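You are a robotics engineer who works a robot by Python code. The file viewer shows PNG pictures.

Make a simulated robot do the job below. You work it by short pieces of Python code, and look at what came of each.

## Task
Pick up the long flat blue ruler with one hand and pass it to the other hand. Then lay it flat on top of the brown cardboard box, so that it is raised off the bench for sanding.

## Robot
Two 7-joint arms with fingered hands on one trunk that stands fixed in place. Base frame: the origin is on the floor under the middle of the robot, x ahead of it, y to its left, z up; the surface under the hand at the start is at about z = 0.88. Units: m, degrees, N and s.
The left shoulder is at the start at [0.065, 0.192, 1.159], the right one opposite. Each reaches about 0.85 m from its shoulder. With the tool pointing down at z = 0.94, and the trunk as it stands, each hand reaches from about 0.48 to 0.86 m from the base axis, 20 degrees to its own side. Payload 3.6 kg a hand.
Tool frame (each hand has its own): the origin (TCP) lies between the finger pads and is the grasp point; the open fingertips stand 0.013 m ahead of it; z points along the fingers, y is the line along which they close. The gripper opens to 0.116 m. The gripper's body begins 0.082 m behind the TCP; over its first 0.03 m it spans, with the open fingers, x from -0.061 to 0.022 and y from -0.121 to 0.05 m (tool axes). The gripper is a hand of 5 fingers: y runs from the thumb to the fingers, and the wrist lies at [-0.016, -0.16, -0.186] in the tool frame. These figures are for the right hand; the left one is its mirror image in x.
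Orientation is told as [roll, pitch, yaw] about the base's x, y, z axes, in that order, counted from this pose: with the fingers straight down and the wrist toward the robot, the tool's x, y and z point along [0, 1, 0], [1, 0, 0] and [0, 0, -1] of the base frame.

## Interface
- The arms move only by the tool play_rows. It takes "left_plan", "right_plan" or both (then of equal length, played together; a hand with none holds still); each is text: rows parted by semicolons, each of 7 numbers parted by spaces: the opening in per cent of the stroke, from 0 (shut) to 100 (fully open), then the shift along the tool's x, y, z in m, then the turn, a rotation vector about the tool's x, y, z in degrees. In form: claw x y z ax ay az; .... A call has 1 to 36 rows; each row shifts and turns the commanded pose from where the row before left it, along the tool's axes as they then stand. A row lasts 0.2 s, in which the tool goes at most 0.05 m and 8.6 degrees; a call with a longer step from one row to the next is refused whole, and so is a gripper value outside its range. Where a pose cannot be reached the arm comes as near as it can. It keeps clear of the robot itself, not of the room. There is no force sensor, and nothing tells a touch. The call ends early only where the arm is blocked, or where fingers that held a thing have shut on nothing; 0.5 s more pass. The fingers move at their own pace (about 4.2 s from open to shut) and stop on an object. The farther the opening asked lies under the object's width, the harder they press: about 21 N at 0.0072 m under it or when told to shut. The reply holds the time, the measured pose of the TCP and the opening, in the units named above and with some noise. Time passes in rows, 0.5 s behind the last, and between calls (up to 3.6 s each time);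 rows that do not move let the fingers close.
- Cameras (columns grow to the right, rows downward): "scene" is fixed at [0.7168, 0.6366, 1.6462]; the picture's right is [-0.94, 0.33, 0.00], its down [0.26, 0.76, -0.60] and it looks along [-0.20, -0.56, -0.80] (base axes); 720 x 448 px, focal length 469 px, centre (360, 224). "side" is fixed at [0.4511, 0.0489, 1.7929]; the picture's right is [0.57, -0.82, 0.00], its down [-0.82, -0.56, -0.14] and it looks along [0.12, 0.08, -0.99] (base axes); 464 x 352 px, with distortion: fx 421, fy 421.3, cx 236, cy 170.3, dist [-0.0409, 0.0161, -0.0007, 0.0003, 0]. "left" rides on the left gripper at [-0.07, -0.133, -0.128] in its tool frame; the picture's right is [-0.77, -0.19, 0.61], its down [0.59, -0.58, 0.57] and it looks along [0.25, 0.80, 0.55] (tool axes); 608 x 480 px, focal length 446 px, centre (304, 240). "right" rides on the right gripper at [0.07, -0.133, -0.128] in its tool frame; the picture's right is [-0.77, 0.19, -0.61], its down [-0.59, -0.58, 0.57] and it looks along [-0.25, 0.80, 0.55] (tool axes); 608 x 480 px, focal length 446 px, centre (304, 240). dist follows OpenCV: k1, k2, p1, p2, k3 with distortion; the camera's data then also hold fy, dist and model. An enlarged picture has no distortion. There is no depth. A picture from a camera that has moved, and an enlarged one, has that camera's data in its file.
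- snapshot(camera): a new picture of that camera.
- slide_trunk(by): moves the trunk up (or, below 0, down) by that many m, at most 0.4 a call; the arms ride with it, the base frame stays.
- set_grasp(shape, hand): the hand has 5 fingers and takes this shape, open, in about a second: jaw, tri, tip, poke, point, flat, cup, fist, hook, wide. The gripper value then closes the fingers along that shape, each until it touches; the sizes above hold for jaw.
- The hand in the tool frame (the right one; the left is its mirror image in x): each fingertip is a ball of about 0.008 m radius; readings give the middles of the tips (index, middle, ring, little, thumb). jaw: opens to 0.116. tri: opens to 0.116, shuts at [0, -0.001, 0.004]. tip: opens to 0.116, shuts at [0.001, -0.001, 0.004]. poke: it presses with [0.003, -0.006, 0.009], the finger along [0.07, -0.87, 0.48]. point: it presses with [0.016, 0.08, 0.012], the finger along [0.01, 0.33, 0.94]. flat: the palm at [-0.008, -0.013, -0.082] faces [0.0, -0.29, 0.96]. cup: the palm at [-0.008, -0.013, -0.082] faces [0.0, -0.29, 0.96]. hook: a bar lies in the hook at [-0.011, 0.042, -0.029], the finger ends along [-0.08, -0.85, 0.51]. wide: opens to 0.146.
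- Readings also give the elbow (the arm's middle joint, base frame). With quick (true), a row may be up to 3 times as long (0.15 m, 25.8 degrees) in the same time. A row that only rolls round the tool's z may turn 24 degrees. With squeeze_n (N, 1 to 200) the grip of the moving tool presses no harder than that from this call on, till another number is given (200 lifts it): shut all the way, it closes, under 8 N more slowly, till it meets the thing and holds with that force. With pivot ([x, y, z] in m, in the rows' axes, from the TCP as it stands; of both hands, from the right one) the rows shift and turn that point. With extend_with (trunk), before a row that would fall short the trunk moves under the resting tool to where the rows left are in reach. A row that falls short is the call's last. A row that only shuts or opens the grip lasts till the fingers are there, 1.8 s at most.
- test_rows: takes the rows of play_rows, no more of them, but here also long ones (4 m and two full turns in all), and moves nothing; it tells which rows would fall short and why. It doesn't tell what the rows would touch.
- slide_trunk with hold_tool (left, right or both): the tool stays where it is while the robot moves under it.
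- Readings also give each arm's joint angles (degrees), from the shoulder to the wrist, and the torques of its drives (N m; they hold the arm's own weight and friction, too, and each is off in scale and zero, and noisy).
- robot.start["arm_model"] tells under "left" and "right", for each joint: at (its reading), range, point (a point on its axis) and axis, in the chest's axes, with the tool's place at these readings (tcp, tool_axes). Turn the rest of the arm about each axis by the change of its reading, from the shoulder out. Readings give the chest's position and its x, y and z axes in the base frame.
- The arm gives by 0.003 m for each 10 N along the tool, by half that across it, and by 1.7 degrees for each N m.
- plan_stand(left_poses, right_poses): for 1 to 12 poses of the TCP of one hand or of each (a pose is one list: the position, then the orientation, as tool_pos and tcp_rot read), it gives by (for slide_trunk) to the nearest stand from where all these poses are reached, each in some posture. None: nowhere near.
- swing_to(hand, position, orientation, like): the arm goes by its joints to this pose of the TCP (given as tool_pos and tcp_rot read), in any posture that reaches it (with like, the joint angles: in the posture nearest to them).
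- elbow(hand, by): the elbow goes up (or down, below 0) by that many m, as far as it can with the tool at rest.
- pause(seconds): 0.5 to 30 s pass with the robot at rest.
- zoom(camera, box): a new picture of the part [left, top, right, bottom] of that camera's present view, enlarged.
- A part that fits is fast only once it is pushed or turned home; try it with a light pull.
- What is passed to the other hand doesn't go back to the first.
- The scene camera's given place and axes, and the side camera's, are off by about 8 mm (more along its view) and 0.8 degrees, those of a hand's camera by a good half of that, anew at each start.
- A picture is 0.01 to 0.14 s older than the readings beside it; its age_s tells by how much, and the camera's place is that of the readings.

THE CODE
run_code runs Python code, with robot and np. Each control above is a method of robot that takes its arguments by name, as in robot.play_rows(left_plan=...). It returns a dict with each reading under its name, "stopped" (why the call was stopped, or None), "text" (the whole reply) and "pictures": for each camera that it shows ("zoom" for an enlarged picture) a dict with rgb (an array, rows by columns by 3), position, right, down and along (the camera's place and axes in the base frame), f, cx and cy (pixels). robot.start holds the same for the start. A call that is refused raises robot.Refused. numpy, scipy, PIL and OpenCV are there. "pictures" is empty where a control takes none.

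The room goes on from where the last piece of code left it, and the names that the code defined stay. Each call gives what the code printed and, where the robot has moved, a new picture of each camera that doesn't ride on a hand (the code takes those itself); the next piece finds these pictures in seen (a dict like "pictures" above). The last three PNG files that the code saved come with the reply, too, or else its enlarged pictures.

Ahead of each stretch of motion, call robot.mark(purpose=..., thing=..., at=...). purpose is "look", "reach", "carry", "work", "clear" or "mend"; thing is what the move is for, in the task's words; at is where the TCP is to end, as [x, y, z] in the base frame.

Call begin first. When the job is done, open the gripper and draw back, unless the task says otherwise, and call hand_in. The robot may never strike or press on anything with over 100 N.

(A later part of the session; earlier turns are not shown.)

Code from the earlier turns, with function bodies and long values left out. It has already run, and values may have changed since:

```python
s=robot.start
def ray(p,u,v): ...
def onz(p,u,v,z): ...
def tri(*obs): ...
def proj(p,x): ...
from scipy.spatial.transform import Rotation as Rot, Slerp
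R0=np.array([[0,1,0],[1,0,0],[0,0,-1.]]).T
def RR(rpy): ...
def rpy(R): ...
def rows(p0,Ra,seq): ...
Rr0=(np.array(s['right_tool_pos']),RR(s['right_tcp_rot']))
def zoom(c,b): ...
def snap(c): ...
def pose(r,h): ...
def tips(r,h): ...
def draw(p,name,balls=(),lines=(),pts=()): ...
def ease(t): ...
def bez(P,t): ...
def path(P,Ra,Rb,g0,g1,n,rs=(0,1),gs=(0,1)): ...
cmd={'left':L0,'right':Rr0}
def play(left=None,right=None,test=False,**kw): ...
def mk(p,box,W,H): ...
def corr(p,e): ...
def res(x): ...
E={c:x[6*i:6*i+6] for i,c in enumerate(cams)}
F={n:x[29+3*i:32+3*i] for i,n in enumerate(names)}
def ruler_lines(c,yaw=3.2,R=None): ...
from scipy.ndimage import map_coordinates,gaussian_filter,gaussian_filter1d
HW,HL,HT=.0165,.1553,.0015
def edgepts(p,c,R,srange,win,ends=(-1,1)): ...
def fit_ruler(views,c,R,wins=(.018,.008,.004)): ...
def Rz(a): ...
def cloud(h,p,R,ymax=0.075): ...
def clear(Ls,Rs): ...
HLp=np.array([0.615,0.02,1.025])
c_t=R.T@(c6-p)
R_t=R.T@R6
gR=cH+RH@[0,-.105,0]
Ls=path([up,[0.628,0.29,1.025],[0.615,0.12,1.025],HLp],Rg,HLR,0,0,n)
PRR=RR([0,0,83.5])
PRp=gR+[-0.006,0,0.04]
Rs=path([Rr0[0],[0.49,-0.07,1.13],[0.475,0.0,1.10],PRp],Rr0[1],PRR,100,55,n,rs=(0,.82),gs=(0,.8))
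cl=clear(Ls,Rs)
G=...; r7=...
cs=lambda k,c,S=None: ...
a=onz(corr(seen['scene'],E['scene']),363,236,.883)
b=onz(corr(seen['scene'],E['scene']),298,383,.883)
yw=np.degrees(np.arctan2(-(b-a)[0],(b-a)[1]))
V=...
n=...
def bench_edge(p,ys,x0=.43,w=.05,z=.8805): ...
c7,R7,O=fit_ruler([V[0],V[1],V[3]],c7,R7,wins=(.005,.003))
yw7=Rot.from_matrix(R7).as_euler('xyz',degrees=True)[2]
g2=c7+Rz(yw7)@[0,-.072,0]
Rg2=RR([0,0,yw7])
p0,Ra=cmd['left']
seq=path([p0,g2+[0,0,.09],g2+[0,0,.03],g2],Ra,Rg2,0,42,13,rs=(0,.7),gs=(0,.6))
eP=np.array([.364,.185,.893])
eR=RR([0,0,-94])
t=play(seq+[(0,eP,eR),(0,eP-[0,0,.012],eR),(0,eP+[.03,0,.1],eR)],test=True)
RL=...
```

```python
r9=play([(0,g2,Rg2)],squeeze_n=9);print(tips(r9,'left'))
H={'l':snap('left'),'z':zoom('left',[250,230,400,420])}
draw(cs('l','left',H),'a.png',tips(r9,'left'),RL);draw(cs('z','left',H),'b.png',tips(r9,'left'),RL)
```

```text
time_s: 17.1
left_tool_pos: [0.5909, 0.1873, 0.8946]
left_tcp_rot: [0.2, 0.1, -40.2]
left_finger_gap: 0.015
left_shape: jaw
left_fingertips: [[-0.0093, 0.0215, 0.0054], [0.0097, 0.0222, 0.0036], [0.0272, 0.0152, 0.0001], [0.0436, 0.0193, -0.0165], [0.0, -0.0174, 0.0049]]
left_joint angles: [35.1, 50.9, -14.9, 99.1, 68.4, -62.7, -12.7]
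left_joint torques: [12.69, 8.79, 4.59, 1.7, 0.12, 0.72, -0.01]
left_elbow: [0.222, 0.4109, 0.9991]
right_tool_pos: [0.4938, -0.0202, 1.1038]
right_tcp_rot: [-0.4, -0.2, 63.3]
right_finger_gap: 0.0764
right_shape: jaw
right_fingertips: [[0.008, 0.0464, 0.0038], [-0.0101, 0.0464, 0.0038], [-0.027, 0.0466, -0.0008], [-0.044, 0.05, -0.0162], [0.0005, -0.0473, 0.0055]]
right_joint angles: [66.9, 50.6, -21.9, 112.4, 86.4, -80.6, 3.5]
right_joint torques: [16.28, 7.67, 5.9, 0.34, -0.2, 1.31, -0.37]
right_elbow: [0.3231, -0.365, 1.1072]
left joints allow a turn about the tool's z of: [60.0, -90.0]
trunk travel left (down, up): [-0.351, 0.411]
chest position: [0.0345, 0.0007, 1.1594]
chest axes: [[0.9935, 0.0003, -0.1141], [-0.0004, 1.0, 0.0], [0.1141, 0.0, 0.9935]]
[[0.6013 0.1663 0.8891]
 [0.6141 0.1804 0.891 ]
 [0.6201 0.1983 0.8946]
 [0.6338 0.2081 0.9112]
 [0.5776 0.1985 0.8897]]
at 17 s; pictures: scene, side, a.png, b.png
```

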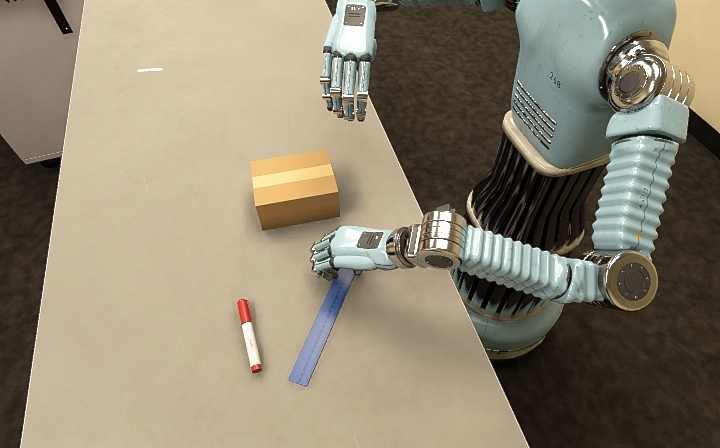

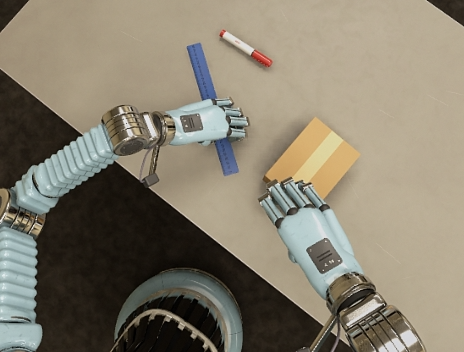

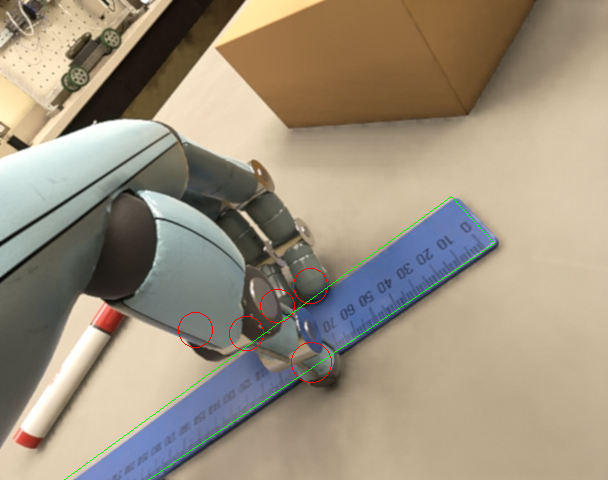

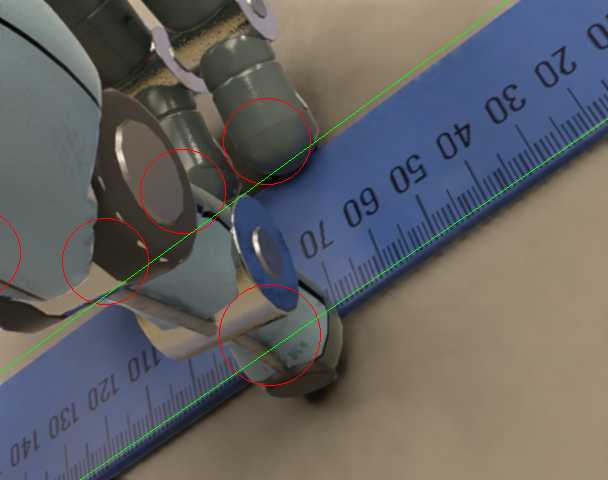

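```python
robot.mark(purpose='mend',thing='long flat blue ruler',at=[0.364,0.185,0.893])
gz=g2.copy();gz[2]=.8928;m1=np.array([.44,.18,.8928])
r10=play(path([gz,[.55,.165,.8928],[.49,.176,.8928],m1],Rg2,eR,0,0,14));print(tips(r10,'left'))
def meas(r,h,c_t,R_t,ranges,wins=(.018,.008,.004),hands=('left',)):
    p,R=pose(r,h);c=p+R@c_t;Q=R@R_t;S={};V=[]
    for cam,(sr,en) in ranges.items():
        if cam in('scene','side'):
            P=np.array([proj(s['pictures'][cam],X) for X in ruler_lines(c,R=Q)[0]]);Hh,Ww=s['pictures'][cam]['rgb'].shape[:2]
            b=np.clip(np.r_[P.min(0)-22,P.max(0)+22],0,[Ww,Hh,Ww,Hh]);S[cam]=zoom(cam,b)
        else: S[cam]=snap(cam)
        V.append((corr(S[cam],E[cam]),sr,en))
    c,Q,O=fit_ruler(V,c,Q,wins);bb=np.vstack([tips(r,k) for k in hands])
    for v,n in zip(V,'abcd'): draw(v[0],n+'.png',bb,ruler_lines(c,R=Q),[o[3] for o in O if o[0] is v[0]])
    print('in tool',R.T@(c-p),Rot.from_matrix(R0@R.T@Q).as_euler('xyz',degrees=True))
    return c,Q,R.T@(c-p),R.T@Q,S
c10,R10,c_t,R_t,S10=meas(r10,'left',np.array([.072,0,.0115]),R0.T,{'scene':([(0,.15)],(1,)),'side':([(0,.15),(-.15,-.11)],(-1,1)),'left':([(-.15,-.09),(-.01,.1)],(-1,))})
```

```text
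time_s: 20.2
left_tool_pos: [0.4407, 0.1789, 0.8943]
left_tcp_rot: [0.2, 0.1, -94.0]
left_finger_gap: 0.0132
left_shape: jaw
left_fingertips: [[-0.0077, 0.0195, 0.0044], [0.0097, 0.0199, 0.0046], [0.0272, 0.0152, 0.0001], [0.0436, 0.0193, -0.0165], [0.0007, -0.016, 0.0051]]
left_joint angles: [31.4, 55.4, -12.1, 99.0, 105.0, -87.3, -63.7]
left_joint torques: [11.29, 9.03, 4.63, 1.0, 0.94, 0.21, -0.04]
left_elbow: [0.2043, 0.4301, 1.0084]
right_tool_pos: [0.4941, -0.0204, 1.1038]
right_tcp_rot: [-0.2, -0.3, 63.3]
right_finger_gap: 0.0764
right_shape: jaw
right_fingertips: [[0.008, 0.0464, 0.0038], [-0.0101, 0.0464, 0.0038], [-0.027, 0.0466, -0.0008], [-0.044, 0.05, -0.0162], [0.0005, -0.0473, 0.0055]]
right_joint angles: [66.9, 50.6, -21.9, 112.4, 86.4, -80.6, 3.5]
right_joint torques: [16.97, 8.21, 5.45, 0.71, -0.19, 1.27, -0.31]
right_elbow: [0.3231, -0.365, 1.1072]
left joints allow a turn about the tool's z of: [120.0, -80.0]
trunk travel left (down, up): [-0.351, 0.411]
chest position: [0.0347, 0.0008, 1.1593]
chest axes: [[0.9934, -0.0001, -0.1143], [0.0001, 1.0, -0.0001], [0.1143, 0.0, 0.9934]]
[[0.4317 0.16   0.8898]
 [0.449  0.1584 0.8897]
 [0.4668 0.1618 0.8943]
 [0.4828 0.1566 0.9109]
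 [0.4425 0.1948 0.8892]]
n [57, 71, 41] rms mm 0.5274140543386928 c [0.5159 0.1832 0.885 ] rpy [ -0.535   -1.2886 -89.0335]
in tool [ 0.0747 -0.0095  0.0095] [-0.743  -1.3709  4.9715]
at 20 s; pictures: scene, side, a.png, b.png, c.png
```

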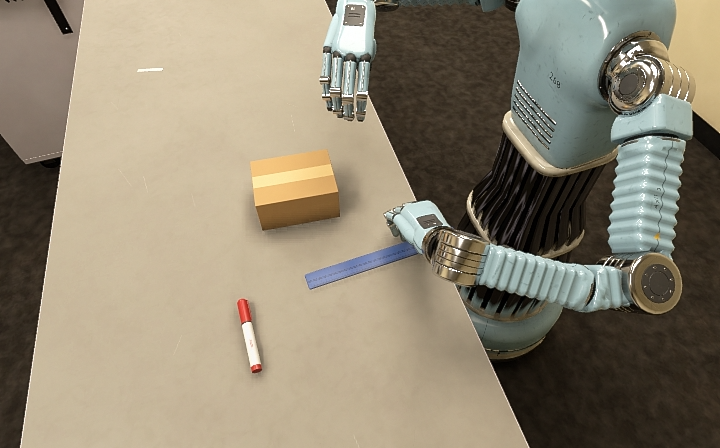

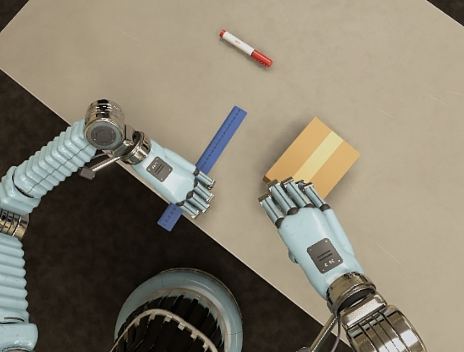

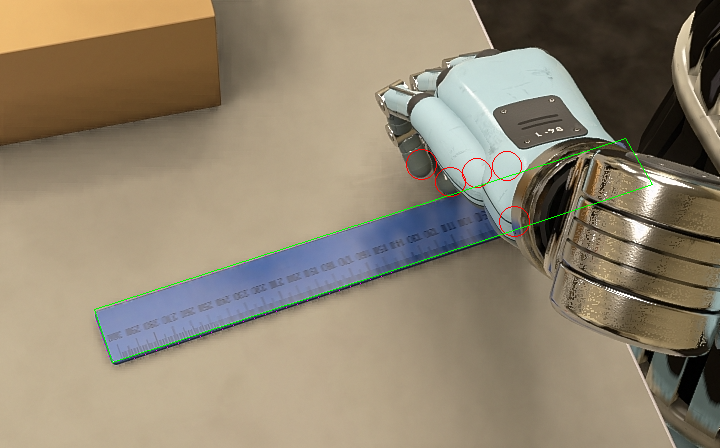

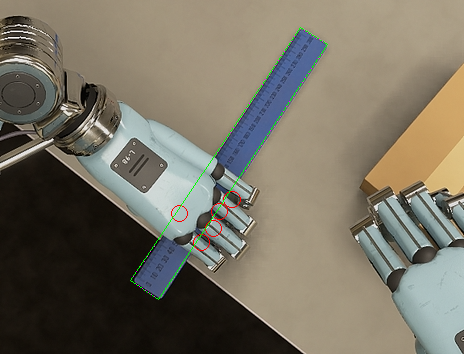

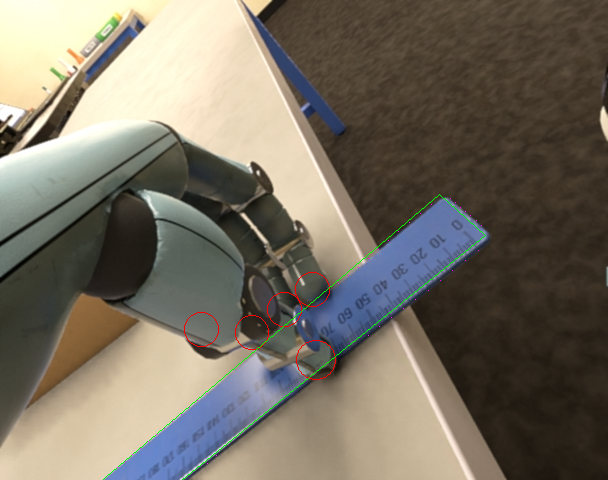

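```python
m2=np.array([.364,.179,.8932])
r11=play(path([m1,m2],eR,eR,0,0,7));print(tips(r11,'left'))
RG={'scene':([(0,.15)],(1,)),'side':([(0,.15),(-.15,-.11)],(-1,1)),'left':([(-.15,-.09),(-.01,.1)],(-1,))}
c11,R11,c_t,R_t,S11=meas(r11,'left',c_t,R_t,RG)
```

```text
time_s: 22.1
left_tool_pos: [0.3641, 0.1802, 0.8941]
left_tcp_rot: [0.3, 0.1, -94.2]
left_finger_gap: 0.0158
left_shape: jaw
left_fingertips: [[-0.008, 0.0112, 0.0041], [0.0102, 0.0125, 0.004], [0.0271, 0.0097, 0.0002], [0.0444, 0.0125, -0.0173], [-0.0019, -0.007, 0.0015]]
left_joint angles: [16.8, 60.1, -4.5, 115.8, 107.2, -83.3, -59.5]
left_joint torques: [9.78, 9.13, 5.3, 0.95, 1.22, 0.63, 0.01]
left_elbow: [0.1365, 0.4532, 1.0078]
right_tool_pos: [0.4943, -0.0204, 1.1038]
right_tcp_rot: [-0.2, -0.3, 63.3]
right_finger_gap: 0.0764
right_shape: jaw
right_fingertips: [[0.008, 0.0464, 0.0038], [-0.0101, 0.0464, 0.0038], [-0.027, 0.0466, -0.0008], [-0.044, 0.05, -0.0162], [0.0005, -0.0473, 0.0055]]
right_joint angles: [66.9, 50.7, -21.9, 112.4, 86.4, -80.6, 3.5]
right_joint torques: [16.93, 8.34, 5.9, 0.68, -0.18, 1.26, -0.3]
right_elbow: [0.3231, -0.365, 1.1072]
left joints allow a turn about the tool's z of: [210.0, -50.0]
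trunk travel left (down, up): [-0.351, 0.411]
chest position: [0.0349, 0.0008, 1.1593]
chest axes: [[0.9934, 0.0001, -0.1145], [-0.0001, 1.0, -0.0001], [0.1145, 0.0001, 0.9934]]
[[0.3553 0.1696 0.8899]
 [0.3734 0.167  0.8901]
 [0.3904 0.1685 0.894 ]
 [0.4074 0.1645 0.9116]
 [0.3627 0.1873 0.8926]]
n [57, 73, 49] rms mm 0.864670035101864 c [0.4402 0.1742 0.8825] rpy [ -0.0505  -3.3649 -92.6099]
in tool [0.0762 0.0004 0.012 ] [-0.3537 -3.4565  1.6084]
at 23 s; pictures: scene, side, a.png, b.png, c.png
```

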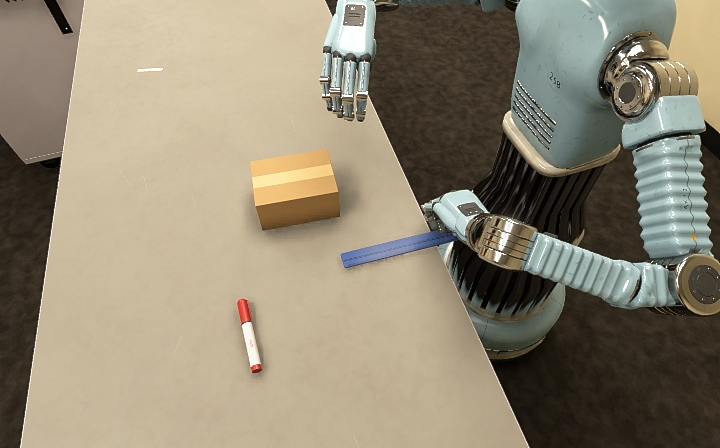

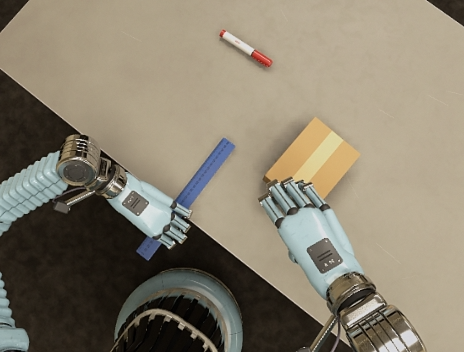

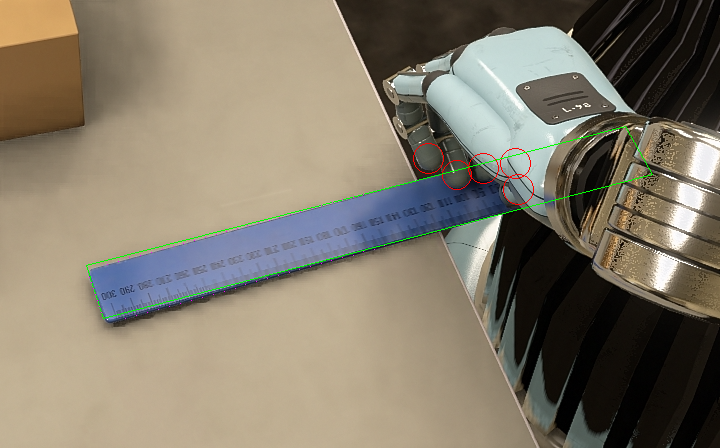

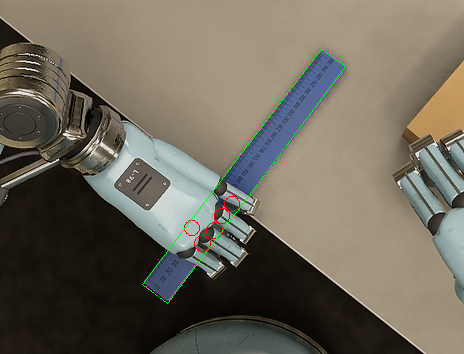

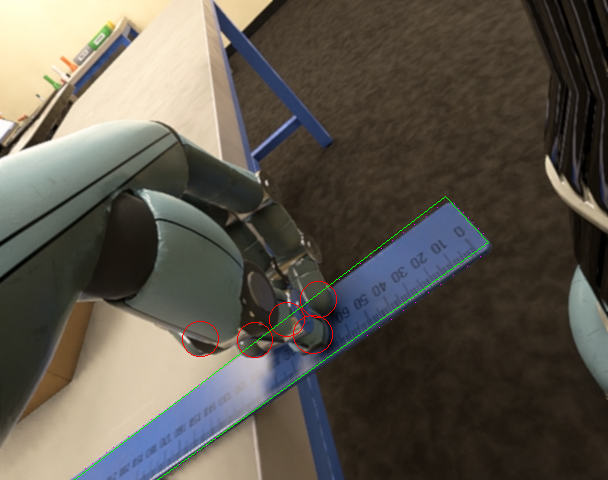

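```python
m3=np.array([.366,.178,.897]);R3=RR([0,0,-93])
r12=play([(12,m2+[0,0,.004],eR),(24,m3,R3),(44,m3,R3)]);print(tips(r12,'left'))
c12,R12,c_t,R_t,S12=meas(r12,'left',c_t+[-.002,0,.004],R_t,RG)
```

```text
time_s: 24.3
left_tool_pos: [0.3654, 0.1774, 0.8975]
left_tcp_rot: [0.2, 0.1, -93.2]
left_finger_gap: 0.0506
left_shape: jaw
left_fingertips: [[-0.0084, 0.0327, 0.0052], [0.0099, 0.0329, 0.0048], [0.0265, 0.0334, -0.0012], [0.0439, 0.037, -0.0164], [-0.0002, -0.0339, 0.0059]]
left_joint angles: [16.9, 60.2, -4.3, 116.1, 107.0, -82.8, -58.3]
left_joint torques: [9.12, 9.48, 5.67, 1.29, 1.26, 0.76, 0.01]
left_elbow: [0.1349, 0.4547, 1.008]
right_tool_pos: [0.4943, -0.0203, 1.1037]
right_tcp_rot: [-0.2, -0.3, 63.3]
right_finger_gap: 0.0764
right_shape: jaw
right_fingertips: [[0.008, 0.0464, 0.0038], [-0.0101, 0.0464, 0.0038], [-0.027, 0.0466, -0.0008], [-0.044, 0.05, -0.0162], [0.0005, -0.0473, 0.0055]]
right_joint angles: [66.9, 50.6, -21.9, 112.4, 86.4, -80.6, 3.5]
right_joint torques: [16.0, 7.86, 6.05, 0.36, -0.14, 1.31, -0.29]
right_elbow: [0.3231, -0.365, 1.1072]
left joints allow a turn about the tool's z of: [190.0, -50.0]
trunk travel left (down, up): [-0.351, 0.411]
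chest position: [0.0349, 0.0008, 1.1593]
chest axes: [[0.9934, 0.0, -0.1145], [0.0, 1.0, -0.0001], [0.1145, 0.0001, 0.9934]]
[[0.3552 0.1452 0.8922]
 [0.3735 0.144  0.8927]
 [0.39   0.1426 0.8987]
 [0.4071 0.138  0.914 ]
 [0.3671 0.2113 0.8917]]
n [57, 73, 51] rms mm 0.635235011725413 c [0.4404 0.1747 0.8841] rpy [ -0.2386  -0.324  -93.5319]
in tool [ 0.075  -0.0015  0.0136] [-0.4381 -0.4251 -0.3304]
at 24 s; pictures: scene, side, a.png, b.png, c.png
```

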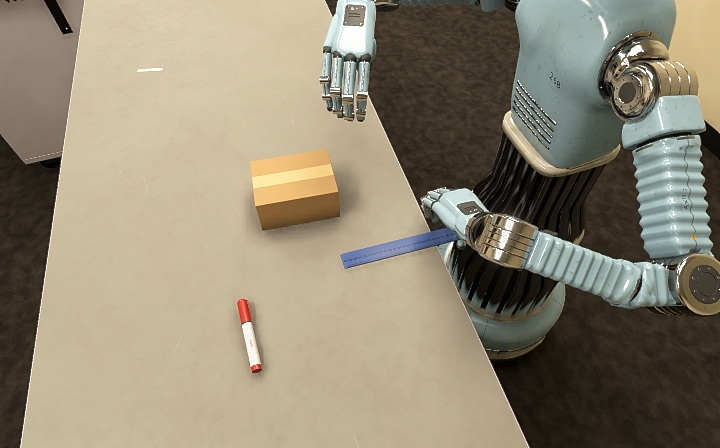

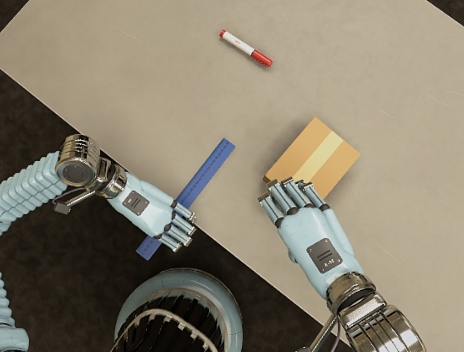

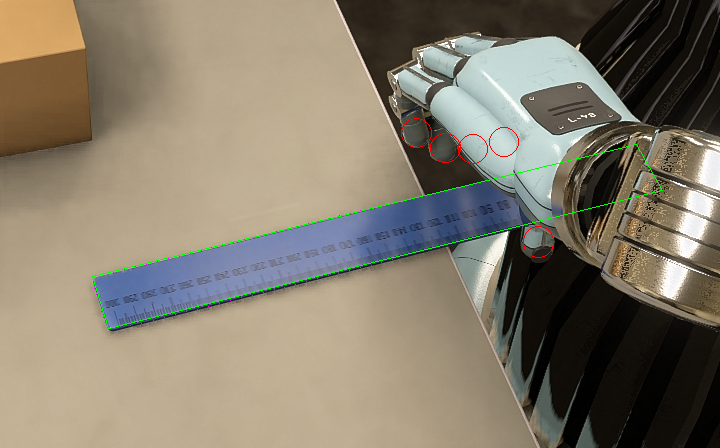

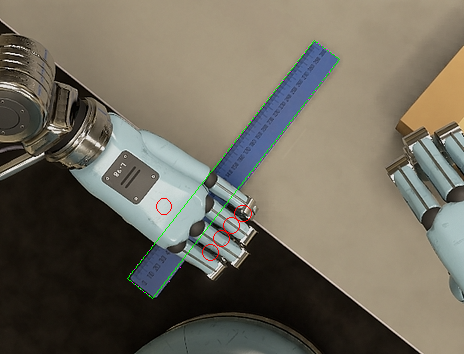

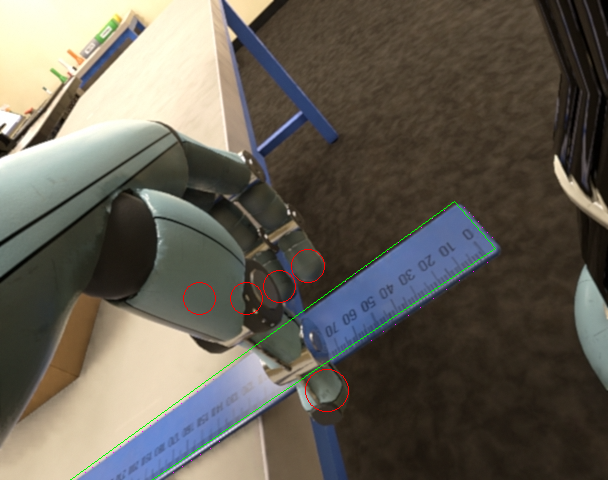

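```python
def Ty(a): return Rot.from_euler('y',a,degrees=True).as_matrix()
g3=np.array([.3662,.1793,.8838]);Rg3=RR([0,0,-93.4])@Ty(-4)
robot.mark(purpose='reach',thing='long flat blue ruler',at=[float(v) for v in g3])
r13=play(path([m3,g3],R3,Rg3,44,42,3)+[(42,g3,Rg3),(0,g3,Rg3)],squeeze_n=16);print(tips(r13,'left'))
p,R=pose(r13,'left')
c13,R13,c_t,R_t,S13=meas(r13,'left',R.T@(c12-p),R.T@R12,RG)
H={'z':zoom('left',[250,230,400,420])};draw(cs('z','left',H),'d.png',tips(r13,'left'))
```

```text
time_s: 26.7
left_tool_pos: [0.3678, 0.1807, 0.8838]
left_tcp_rot: [-4.0, -0.1, -93.6]
left_finger_gap: 0.0265
left_shape: jaw
left_fingertips: [[-0.0087, 0.0227, 0.0053], [0.0099, 0.0212, 0.0039], [0.0266, 0.0222, 0.0004], [0.0441, 0.0189, -0.0162], [-0.0003, -0.0241, 0.0043]]
left_joint angles: [19.1, 59.1, -7.6, 112.0, 107.5, -84.9, -58.3]
left_joint torques: [9.42, 9.79, 5.59, 1.52, 1.3, 0.65, 0.0]
left_elbow: [0.1506, 0.4524, 1.0014]
right_tool_pos: [0.4943, -0.0203, 1.1037]
right_tcp_rot: [-0.2, -0.3, 63.3]
right_finger_gap: 0.0764
right_shape: jaw
right_fingertips: [[0.008, 0.0464, 0.0038], [-0.0101, 0.0464, 0.0038], [-0.027, 0.0466, -0.0008], [-0.044, 0.05, -0.0162], [0.0005, -0.0473, 0.0055]]
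right_joint angles: [66.9, 50.6, -21.9, 112.4, 86.4, -80.6, 3.5]
right_joint torques: [16.19, 7.5, 5.24, 0.75, -0.17, 1.26, -0.4]
right_elbow: [0.3231, -0.365, 1.1072]
left joints allow a turn about the tool's z of: [170.0, -50.0]
trunk travel left (down, up): [-0.351, 0.411]
chest position: [0.0349, 0.0008, 1.1593]
chest axes: [[0.9934, 0.0, -0.1145], [0.0, 1.0, -0.0001], [0.1145, 0.0001, 0.9934]]
[[0.3573 0.1586 0.8792]
 [0.3761 0.1589 0.8793]
 [0.3929 0.1569 0.8816]
 [0.4116 0.159  0.8969]
 [0.3687 0.2048 0.8795]]
n [57, 71, 50] rms mm 0.5850948131623217 c [0.4405 0.1796 0.8842] rpy [  0.1979  -0.7997 -91.4006]
in tool [ 0.0725 -0.0034 -0.0054] [ 4.1992 -0.8515  2.1452]
at 27 s; pictures: scene, side, b.png, c.png, d.png
```

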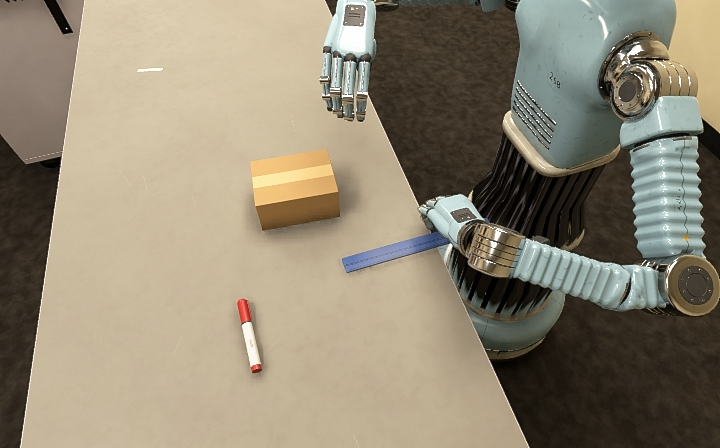

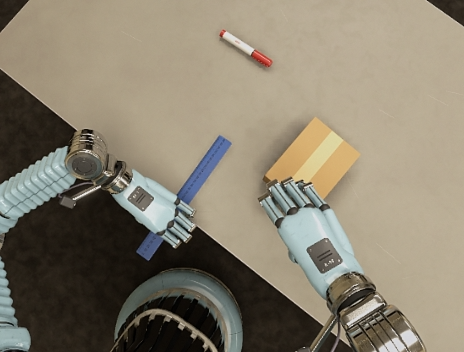

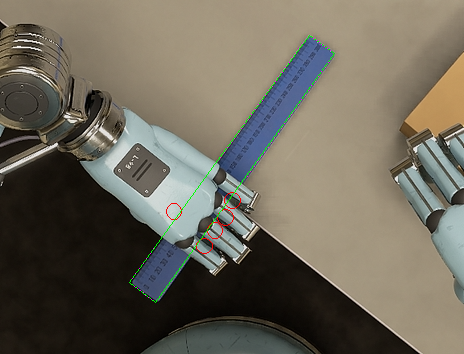

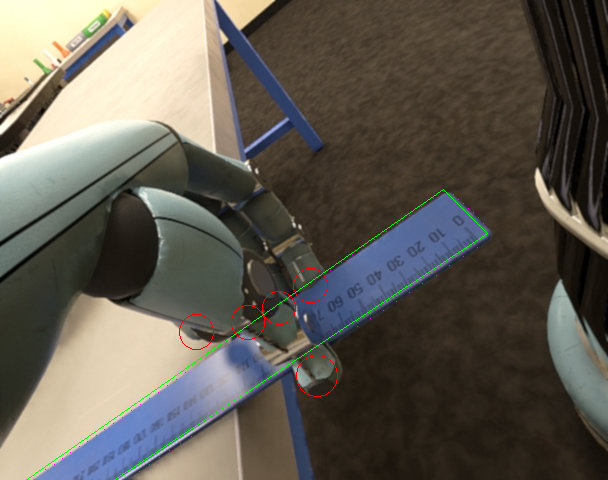

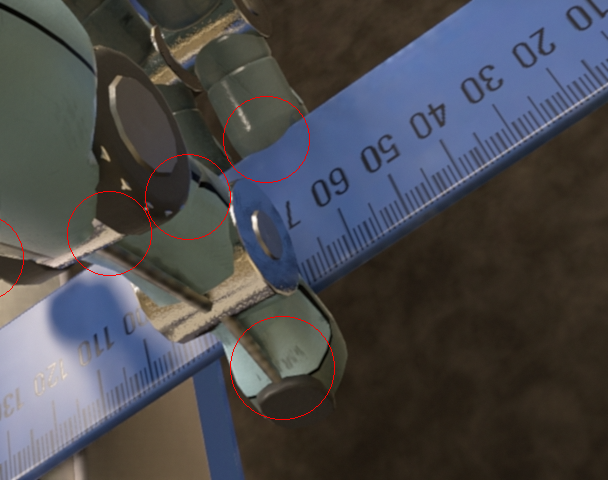

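```python
robot.mark(purpose='carry',thing='long flat blue ruler',at=[0.49,0.05,1.01])
u3=np.array([.41,.172,.935])
r14=play(path([g3,g3+[.003,0,.025],u3],Rg3,Rg3,0,0,7));print(tips(r14,'left'))
c14,R14,c_t,R_t,S14=meas(r14,'left',c_t,R_t,RG,wins=(.025,.018,.008,.004))
```

```text
time_s: 28.4
left_tool_pos: [0.4105, 0.1723, 0.9358]
left_tcp_rot: [-4.1, -0.1, -93.8]
left_finger_gap: 0.0275
left_shape: jaw
left_fingertips: [[-0.0087, 0.0227, 0.0053], [0.0099, 0.0212, 0.0039], [0.0266, 0.0222, 0.0004], [0.0441, 0.0189, -0.0162], [-0.0003, -0.0241, 0.0043]]
left_joint angles: [31.9, 58.6, -10.0, 105.2, 110.2, -89.3, -53.9]
left_joint torques: [11.54, 9.5, 6.23, 1.31, 1.28, 0.77, -0.03]
left_elbow: [0.1958, 0.4411, 1.0246]
right_tool_pos: [0.4944, -0.0204, 1.1036]
right_tcp_rot: [-0.2, -0.3, 63.3]
right_finger_gap: 0.0764
right_shape: jaw
right_fingertips: [[0.008, 0.0464, 0.0038], [-0.0101, 0.0464, 0.0038], [-0.027, 0.0466, -0.0008], [-0.044, 0.05, -0.0162], [0.0005, -0.0473, 0.0055]]
right_joint angles: [66.9, 50.7, -21.9, 112.4, 86.4, -80.6, 3.5]
right_joint torques: [15.87, 6.99, 5.88, 0.21, -0.16, 1.3, -0.42]
right_elbow: [0.3231, -0.365, 1.1072]
left joints allow a turn about the tool's z of: [110.0, -60.0]
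trunk travel left (down, up): [-0.351, 0.411]
chest position: [0.0351, 0.0008, 1.1593]
chest axes: [[0.9934, -0.0001, -0.1147], [0.0001, 1.0, -0.0001], [0.1147, 0.0001, 0.9934]]
[[0.4    0.1502 0.9312]
 [0.4187 0.1505 0.9312]
 [0.4355 0.1484 0.9335]
 [0.4543 0.1505 0.9488]
 [0.4115 0.1964 0.9315]]
n [57, 72, 50] rms mm 0.5008320795855348 c [0.4842 0.1719 0.9323] rpy [ -2.2995  -1.3623 -91.5884]
in tool [ 0.0736 -0.0045 -0.0018] [ 1.8026 -1.4173  2.1157]
at 28 s; pictures: scene, side, a.png, b.png, c.png
```

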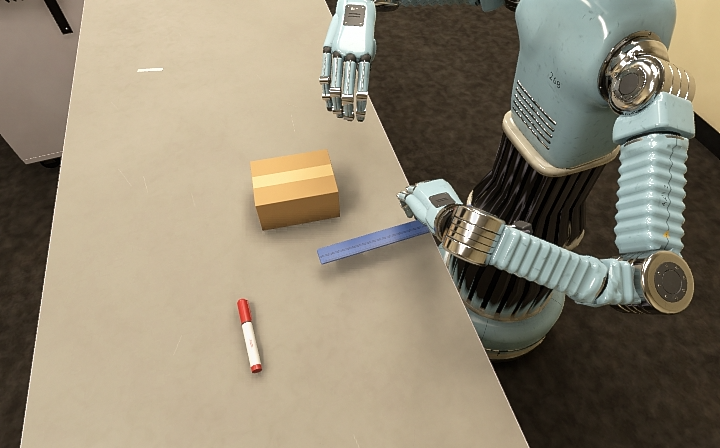

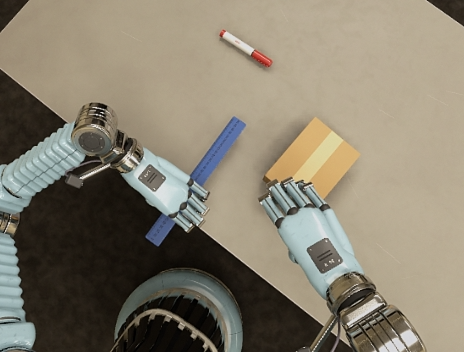

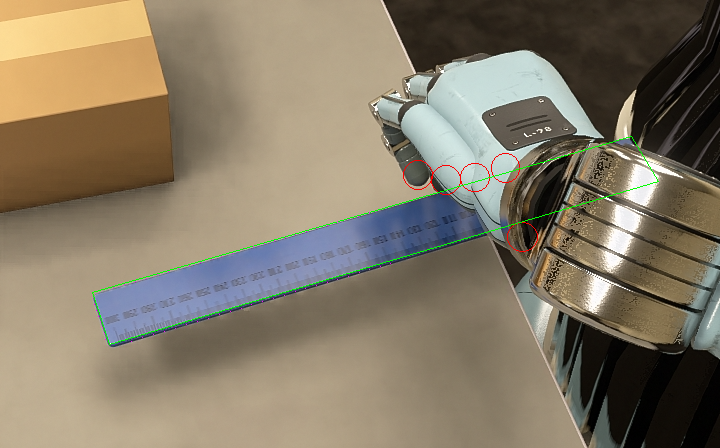

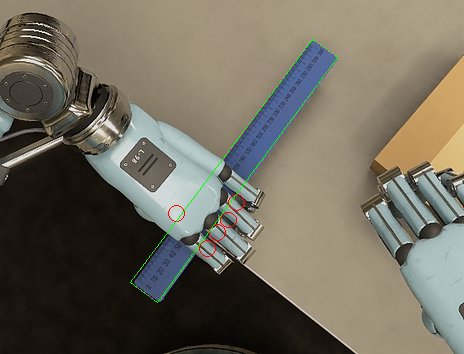

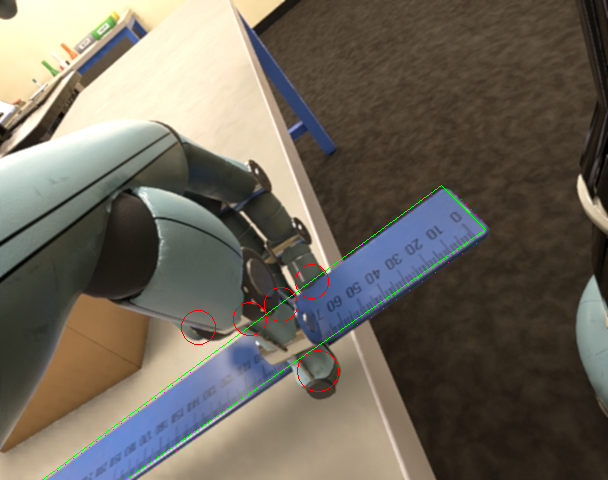

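```python
bc=np.mean([F[k] for k in('b1','b2','b3','b4')],0);print(bc)
for yw,dd in[(83.2,.10),(83.2,.04),(70,.105),(45,.115),(-6.8,.082)]:
    P=bc+Rz(yw)@[0,-dd,0]+[0,0,.004]
    print(yw,P,play(right=[(50,np.array([.64,.06,1.06]),RR([0,0,83])),(50,np.array([.64,.06,1.01]),RR([0,0,83])),(50,P+[0,0,.04],RR([0,0,yw])),(50,P,RR([0,0,yw]))],test=True).split('\n')[0])
    print(robot.plan_stand(right_poses=[[*map(float,P),0,0,yw]])['text'])
```

```text
[ 0.6379 -0.0085  0.9604]
83.2 [ 0.7372 -0.0204  0.9644] right hand would fall short: row 3, 4 (row 3: the arm is stretched; short by 0.074 m and 0.0 degrees; no clear posture reaches the last pose from here; with extend_with the robot looks for a place from which the rows are in reach)
by: None
83.2 [ 0.6776 -0.0133  0.9644] every row is in reach
by: -0.2
70 [ 0.7366 -0.0445  0.9644] right hand would fall short: row 3, 4 (row 3: the arm is stretched; short by 0.043 m and 4.0 degrees; the last pose is in reach with the trunk moved by -0.1 m; with extend_with the robot looks for a place from which the rows are in reach)
by: None
45 [ 0.7192 -0.0899  0.9644] every row is in reach
by: -0.2
-6.8 [ 0.6282 -0.09    0.9644] every row is in reach
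by: 0.0
at 28 s; pictures: scene, side
```

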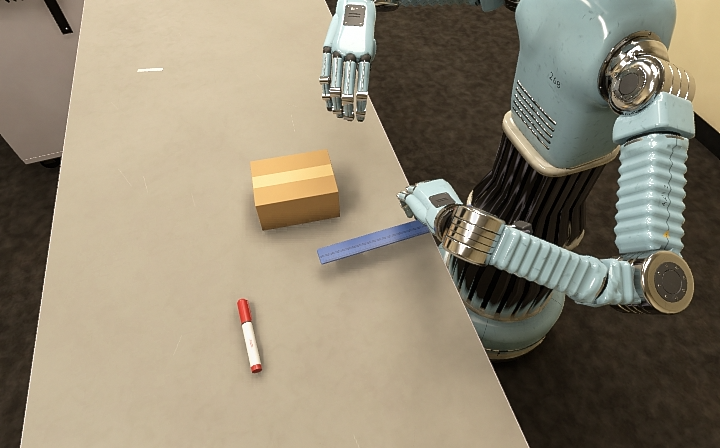

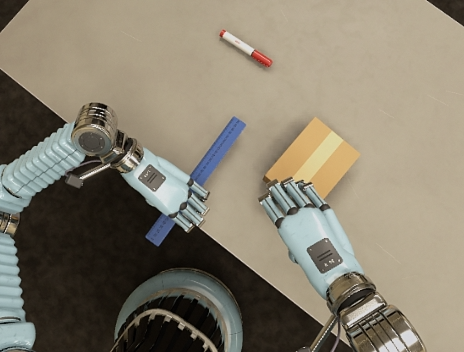

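```python
RHr=Rz(-118);HLR=RHr@R_t.T@np.eye(3)
e=Rot.from_matrix(R14).as_euler('xyz',degrees=True)
HLR=Rz(-118)@Rot.from_euler('xyz',[0.5,e[1],0],degrees=True).as_matrix()@R_t.T
HLp=np.array([.47,.12,1.02]);cH=HLp+HLR@c_t;gR=cH+RHr@[0,.078,0];print(rpy(HLR),cH,gR)
n=12
Ls=path([u3,[.43,.165,1.01],HLp],Rg3,HLR,0,0,n,rs=(.1,1))
PRp=gR+[0,0,.04];PRR=RR([0,0,62])
Rs=path([cmd['right'][0],[.6,0.0,1.10],PRp],cmd['right'][1],PRR,66,52,n)
cl=clear(Ls,Rs);print(cl);t=play(Ls,Rs,test=True);print(t[:120])
ends=np.array([a[1]+a[2]@(c_t+R_t@[0,HL,0]) for a in Ls]);print(ends)
if cl.min()>.025 and t.startswith('every') and (ends[ends[:,1]<.1,2]>.985).all():
    robot.mark(purpose='carry',thing='long flat blue ruler',at=[float(v) for v in HLp])
    r15=play(Ls,Rs)
    RG2={'scene':([(-.15,.15)],(-1,1)),'side':([(-.15,.15)],(-1,1)),'left':([(-.15,-.09),(-.01,.1)],(-1,))}
    c15,R15,c_t,R_t,S15=meas(r15,'left',c_t,R_t,RG2,wins=(.014,.008,.004),hands=('left','right'))
    S15['right']=snap('right');draw(cs('right','right',S15),'d.png',tips(r15,'right'),ruler_lines(c15,R=R15))
```

```text
[  -1.3033    0.0065 -120.1473] [0.536  0.0869 1.0201] [0.6048 0.0503 1.0201]
[0.0549 0.0557 0.0617 0.072  0.0807 0.0862 0.087  0.084  0.0788 0.066
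 0.0555 0.052 ]
every row is in reach
left fingertips at the last pose, as now bent (base frame): [[0.451, 0.104, 1.015], [0.467, 0.096,
[[0.6396 0.1685 0.9282]
 [0.6416 0.1662 0.9356]
 [0.645  0.1588 0.947 ]
 [0.6493 0.1462 0.9608]
 [0.6542 0.129  0.9753]
 [0.6591 0.1084 0.9889]
 [0.6636 0.086  1.0003]
 [0.6672 0.0637 1.0091]
 [0.6699 0.0437 1.0152]
 [0.6717 0.0278 1.0189]
 [0.6728 0.0176 1.0209]
 [0.6731 0.014  1.0215]]
time_s: 31.3
left_tool_pos: [0.4705, 0.1185, 1.0207]
left_tcp_rot: [-1.4, -0.1, -120.2]
left_finger_gap: 0.0275
left_shape: jaw
left_fingertips: [[-0.0087, 0.0227, 0.0053], [0.0099, 0.0212, 0.0039], [0.0266, 0.0222, 0.0004], [0.0441, 0.0189, -0.0162], [-0.0003, -0.0241, 0.0043]]
left_joint angles: [66.4, 50.5, -31.1, 79.3, 120.0, -104.9, -70.6]
left_joint torques: [17.09, 7.85, 6.28, 0.89, 1.3, 0.54, 0.03]
left_elbow: [0.3269, 0.3642, 1.1068]
right_tool_pos: [0.6054, 0.0512, 1.0585]
right_tcp_rot: [0.1, 0.1, 62.3]
right_finger_gap: 0.0604
right_shape: jaw
right_fingertips: [[0.008, 0.0386, 0.0045], [-0.0097, 0.0395, 0.0031], [-0.0272, 0.0396, -0.0005], [-0.0438, 0.0421, -0.0173], [0.0, -0.0395, 0.0061]]
right_joint angles: [75.1, 34.8, -32.5, 83.9, 77.4, -73.4, -9.4]
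right_joint torques: [19.76, 7.35, 5.78, 3.77, 0.25, 1.29, -0.35]
right_elbow: [0.369, -0.2796, 1.1103]
left joints allow a turn about the tool's z of: [40.0, -190.0]
right joints allow a turn about the tool's z of: [90.0, -40.0]
trunk travel left (down, up): [-0.351, 0.411]
chest position: [0.035, -0.0013, 1.1589]
chest axes: [[0.9935, 0.0, -0.1142], [0.0, 1.0, 0.0], [0.1142, 0.0, 0.9935]]
n [24, 54, 47] rms mm 0.6041190343122552 c [0.5348 0.0869 1.0193] rpy [   0.7184   -1.6435 -117.8815]
in tool [ 0.0715 -0.005  -0.0003] [ 2.1218 -1.5997  2.28  ]
at 31 s; pictures: scene, side, b.png, c.png, d.png
```

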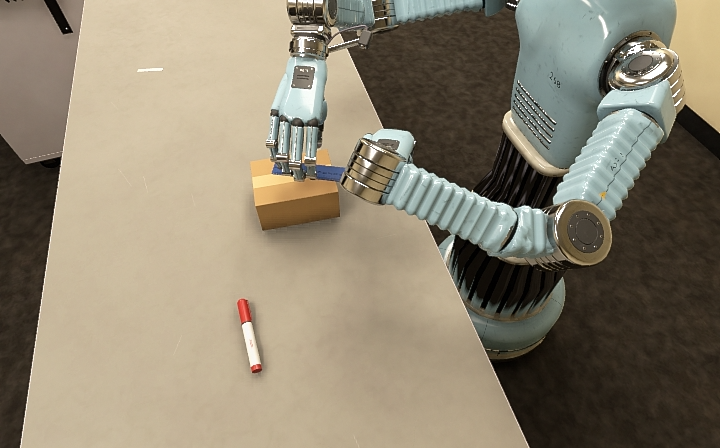

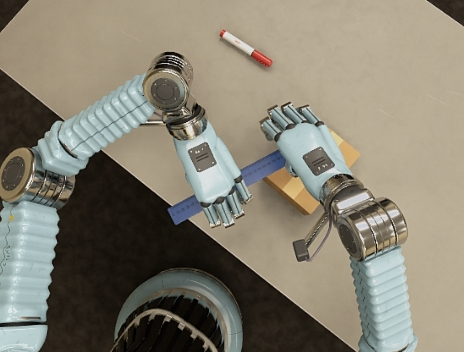

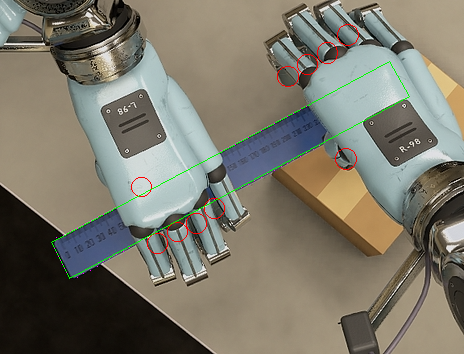

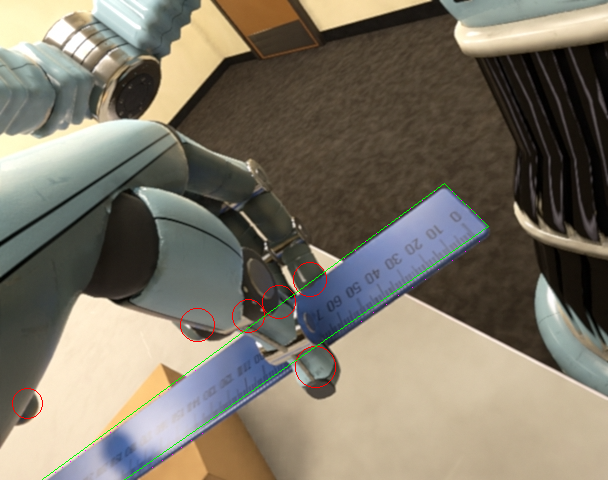

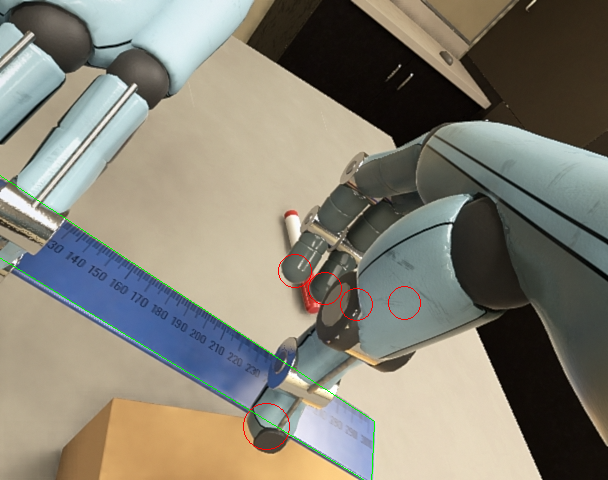

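```python
V=[(cs('scene','scene',S15),[(-.03,.15)],(1,)),(cs('side','side',S15),[(-.15,-.11),(-.01,.07)],(-1,)),(cs('left','left',S15),[(-.15,-.09),(-.01,.1)],(-1,)),(cs('right','right',S15),[(-.01,.07),(.125,.15)],(1,))]
c15,R15,O=fit_ruler(V,c15,R15,wins=(.005,.003))
fit_ruler(V[2:],c15,R15,wins=(.005,.003));fit_ruler([V[1],V[3]],c15,R15,wins=(.005,.003))
gR=c15+R15@[0,.079,0]+[0,0,.0012];yw=Rot.from_matrix(R15).as_euler('xyz',degrees=True)[2]+180;GRR=RR([0,0,yw]);print(gR,yw)
if np.linalg.norm(gR[:2]-PRp[:2])<.006:
    robot.mark(purpose='reach',thing='long flat blue ruler',at=[float(v) for v in gR])
    r16=play(right=path([PRp,gR+[0,0,.02],gR],PRR,GRR,52,42,5,gs=(.3,1)));print(tips(r16,'right'))
    RG3={'scene':([(-.03,.15)],(1,)),'side':([(-.15,-.11),(-.01,.06)],(-1,)),'left':([(-.15,-.09),(-.01,.1)],(-1,)),'right':([(-.02,.06),(.125,.15)],(1,))}
    c16,R16,c_t,R_t,S16=meas(r16,'left',c_t,R_t,RG3,wins=(.008,.004),hands=('left','right'))
    print((tips(r16,'right')-c16)@R16)
```

```text
n [24, 45, 47, 42] rms mm 0.5171056984426954 c [0.5348 0.0868 1.0193] rpy [   1.0137   -1.0732 -117.728 ]
n [47, 43] rms mm 0.44007638866933146 c [0.5347 0.087  1.0189] rpy [   0.9104   -1.6226 -117.4958]
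n [41, 42] rms mm 0.22944111623260852 c [0.5344 0.0871 1.019 ] rpy [   1.5205   -0.7946 -118.01  ]
[0.6047 0.0501 1.0219] 62.27200916644318
time_s: 32.9
left_tool_pos: [0.4705, 0.1187, 1.0206]
left_tcp_rot: [-1.3, -0.1, -120.1]
left_finger_gap: 0.0271
left_shape: jaw
left_fingertips: [[-0.0087, 0.0227, 0.0053], [0.0099, 0.0212, 0.0039], [0.0266, 0.0222, 0.0004], [0.0441, 0.0189, -0.0162], [-0.0003, -0.0241, 0.0043]]
left_joint angles: [66.4, 50.6, -31.0, 79.3, 120.0, -104.8, -70.5]
left_joint torques: [17.66, 7.13, 6.02, 0.54, 1.39, 0.46, 0.0]
left_elbow: [0.3246, 0.3674, 1.1047]
right_tool_pos: [0.6046, 0.0494, 1.0206]
right_tcp_rot: [0.1, 0.1, 62.3]
right_finger_gap: 0.0487
right_shape: jaw
right_fingertips: [[0.0077, 0.0322, 0.0044], [-0.0101, 0.0323, 0.0046], [-0.0275, 0.033, -0.0009], [-0.0442, 0.0363, -0.0166], [0.0003, -0.0321, 0.0052]]
right_joint angles: [70.8, 34.5, -33.5, 85.4, 75.5, -70.6, -10.6]
right_joint torques: [20.4, 6.4, 5.39, 3.77, 0.26, 1.29, -0.34]
right_elbow: [0.3608, -0.2864, 1.086]
right joints allow a turn about the tool's z of: [90.0, -40.0]
trunk travel left (down, up): [-0.351, 0.411]
chest position: [0.035, -0.0012, 1.1589]
chest axes: [[0.9935, 0.0, -0.1142], [0.0, 1.0, -0.0001], [0.1142, 0.0001, 0.9935]]
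[[0.6127 0.0815 1.0162]
 [0.6285 0.0733 1.0159]
 [0.6443 0.0658 1.0214]
 [0.6606 0.061  1.0371]
 [0.5894 0.0211 1.0155]]
n [20, 42, 46, 45] rms mm 0.6437978422581138 c [0.5345 0.0869 1.0191] rpy [   1.0016   -1.0632 -117.8374]
in tool [ 0.0714 -0.0046 -0.0001] [ 2.3047 -1.0143  2.2401]
[[-0.0318  0.0716 -0.0036]
 [-0.0319  0.0894 -0.0041]
 [-0.0326  0.1069  0.001 ]
 [-0.0357  0.1239  0.0165]
 [ 0.0325  0.0791 -0.0056]]
at 33 s; pictures: scene, side, b.png, c.png, d.png
```

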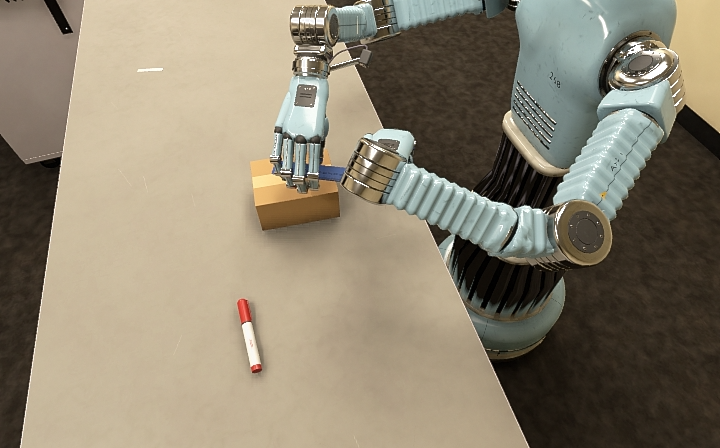

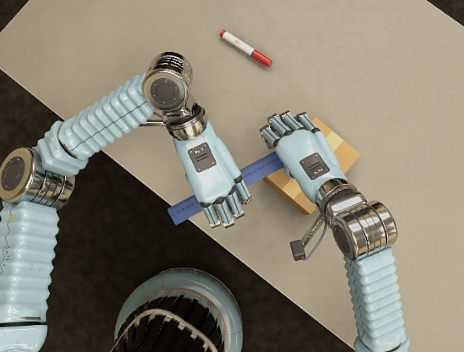

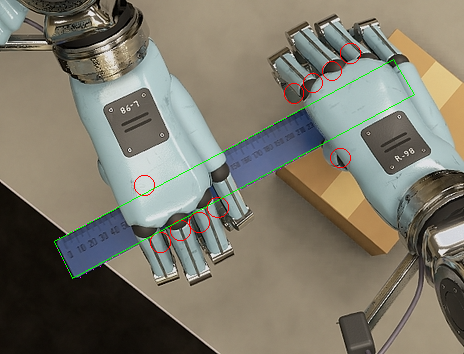

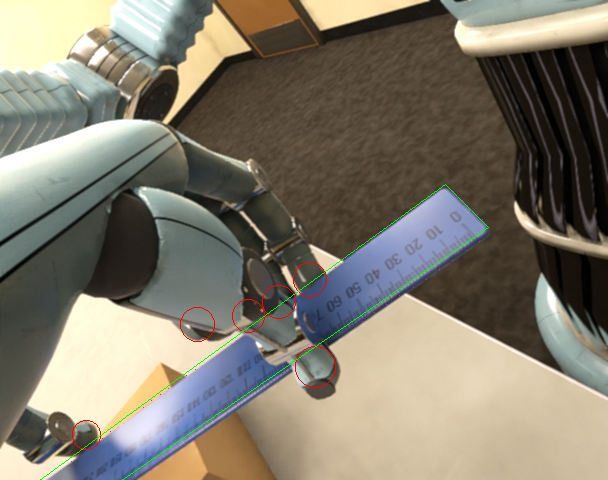

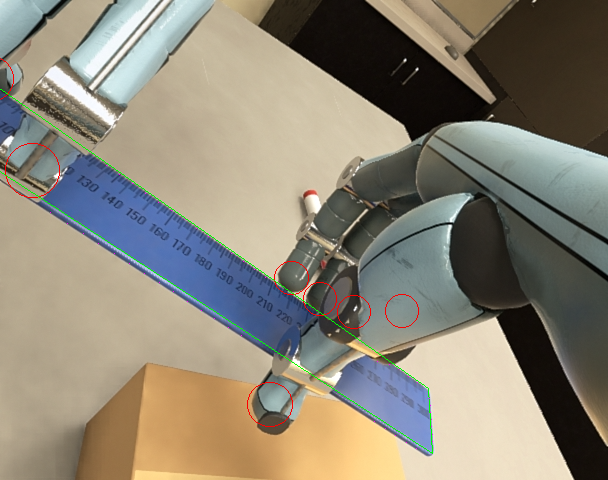

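```python
r17=play(right=[(0,gR,GRR)],squeeze_n=16)
c17,R17,c_t,R_t,S17=meas(r17,'left',c_t,R_t,RG3,wins=(.008,.004),hands=('left','right'))
print((tips(r17,'right')-c17)@R17);print((tips(r17,'left')-c17)@R17)
H={'z':zoom('right',[210,240,360,420])};draw(cs('z','right',H),'e.png',tips(r17,'right'))
```

```text
time_s: 34.4
left_tool_pos: [0.4707, 0.1189, 1.0207]
left_tcp_rot: [-1.3, -0.1, -120.0]
left_finger_gap: 0.0258
left_shape: jaw
left_fingertips: [[-0.0083, 0.0225, 0.0043], [0.0099, 0.0212, 0.0039], [0.0271, 0.0214, -0.0009], [0.0441, 0.0189, -0.0162], [0.001, -0.0241, 0.0038]]
left_joint angles: [66.3, 50.6, -31.0, 79.4, 119.9, -104.8, -70.5]
left_joint torques: [17.64, 6.89, 5.93, 0.83, 1.56, 0.43, -0.02]
left_elbow: [0.3246, 0.3674, 1.1047]
right_tool_pos: [0.6044, 0.0493, 1.0208]
right_tcp_rot: [0.1, 0.1, 62.5]
right_finger_gap: 0.0277
right_shape: jaw
right_fingertips: [[0.0082, 0.0231, 0.0053], [-0.0102, 0.023, 0.0051], [-0.0267, 0.0229, -0.0004], [-0.0443, 0.0201, -0.0166], [-0.0003, -0.0227, 0.0042]]
right_joint angles: [70.8, 34.6, -33.5, 85.4, 75.6, -70.6, -10.8]
right_joint torques: [20.91, 7.14, 5.88, 4.22, 0.06, 1.43, -0.22]
right_elbow: [0.3608, -0.2864, 1.086]
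right joints allow a turn about the tool's z of: [90.0, -40.0]
trunk travel left (down, up): [-0.351, 0.411]
chest position: [0.035, -0.0012, 1.1589]
chest axes: [[0.9935, 0.0, -0.1142], [0.0, 1.0, -0.0001], [0.1142, 0.0001, 0.9935]]
n [23, 42, 41, 45] rms mm 0.47435465150666944 c [0.5353 0.087  1.0188] rpy [   0.514    -1.9874 -117.8731]
in tool [ 0.072  -0.0046  0.0003] [ 1.8175 -1.9352  2.0834]
[[-0.0221  0.0703 -0.0031]
 [-0.0222  0.0887 -0.0031]
 [-0.022   0.1052  0.0022]
 [-0.0188  0.123   0.0181]
 [ 0.0236  0.0791 -0.0036]]
[[ 0.0241 -0.0813 -0.0022]
 [ 0.0234 -0.0631 -0.0024]
 [ 0.0244 -0.0457  0.0018]
 [ 0.0231 -0.0282  0.0166]
 [-0.0221 -0.0703 -0.0005]]
at 34 s; pictures: scene, side, c.png, d.png, e.png
```

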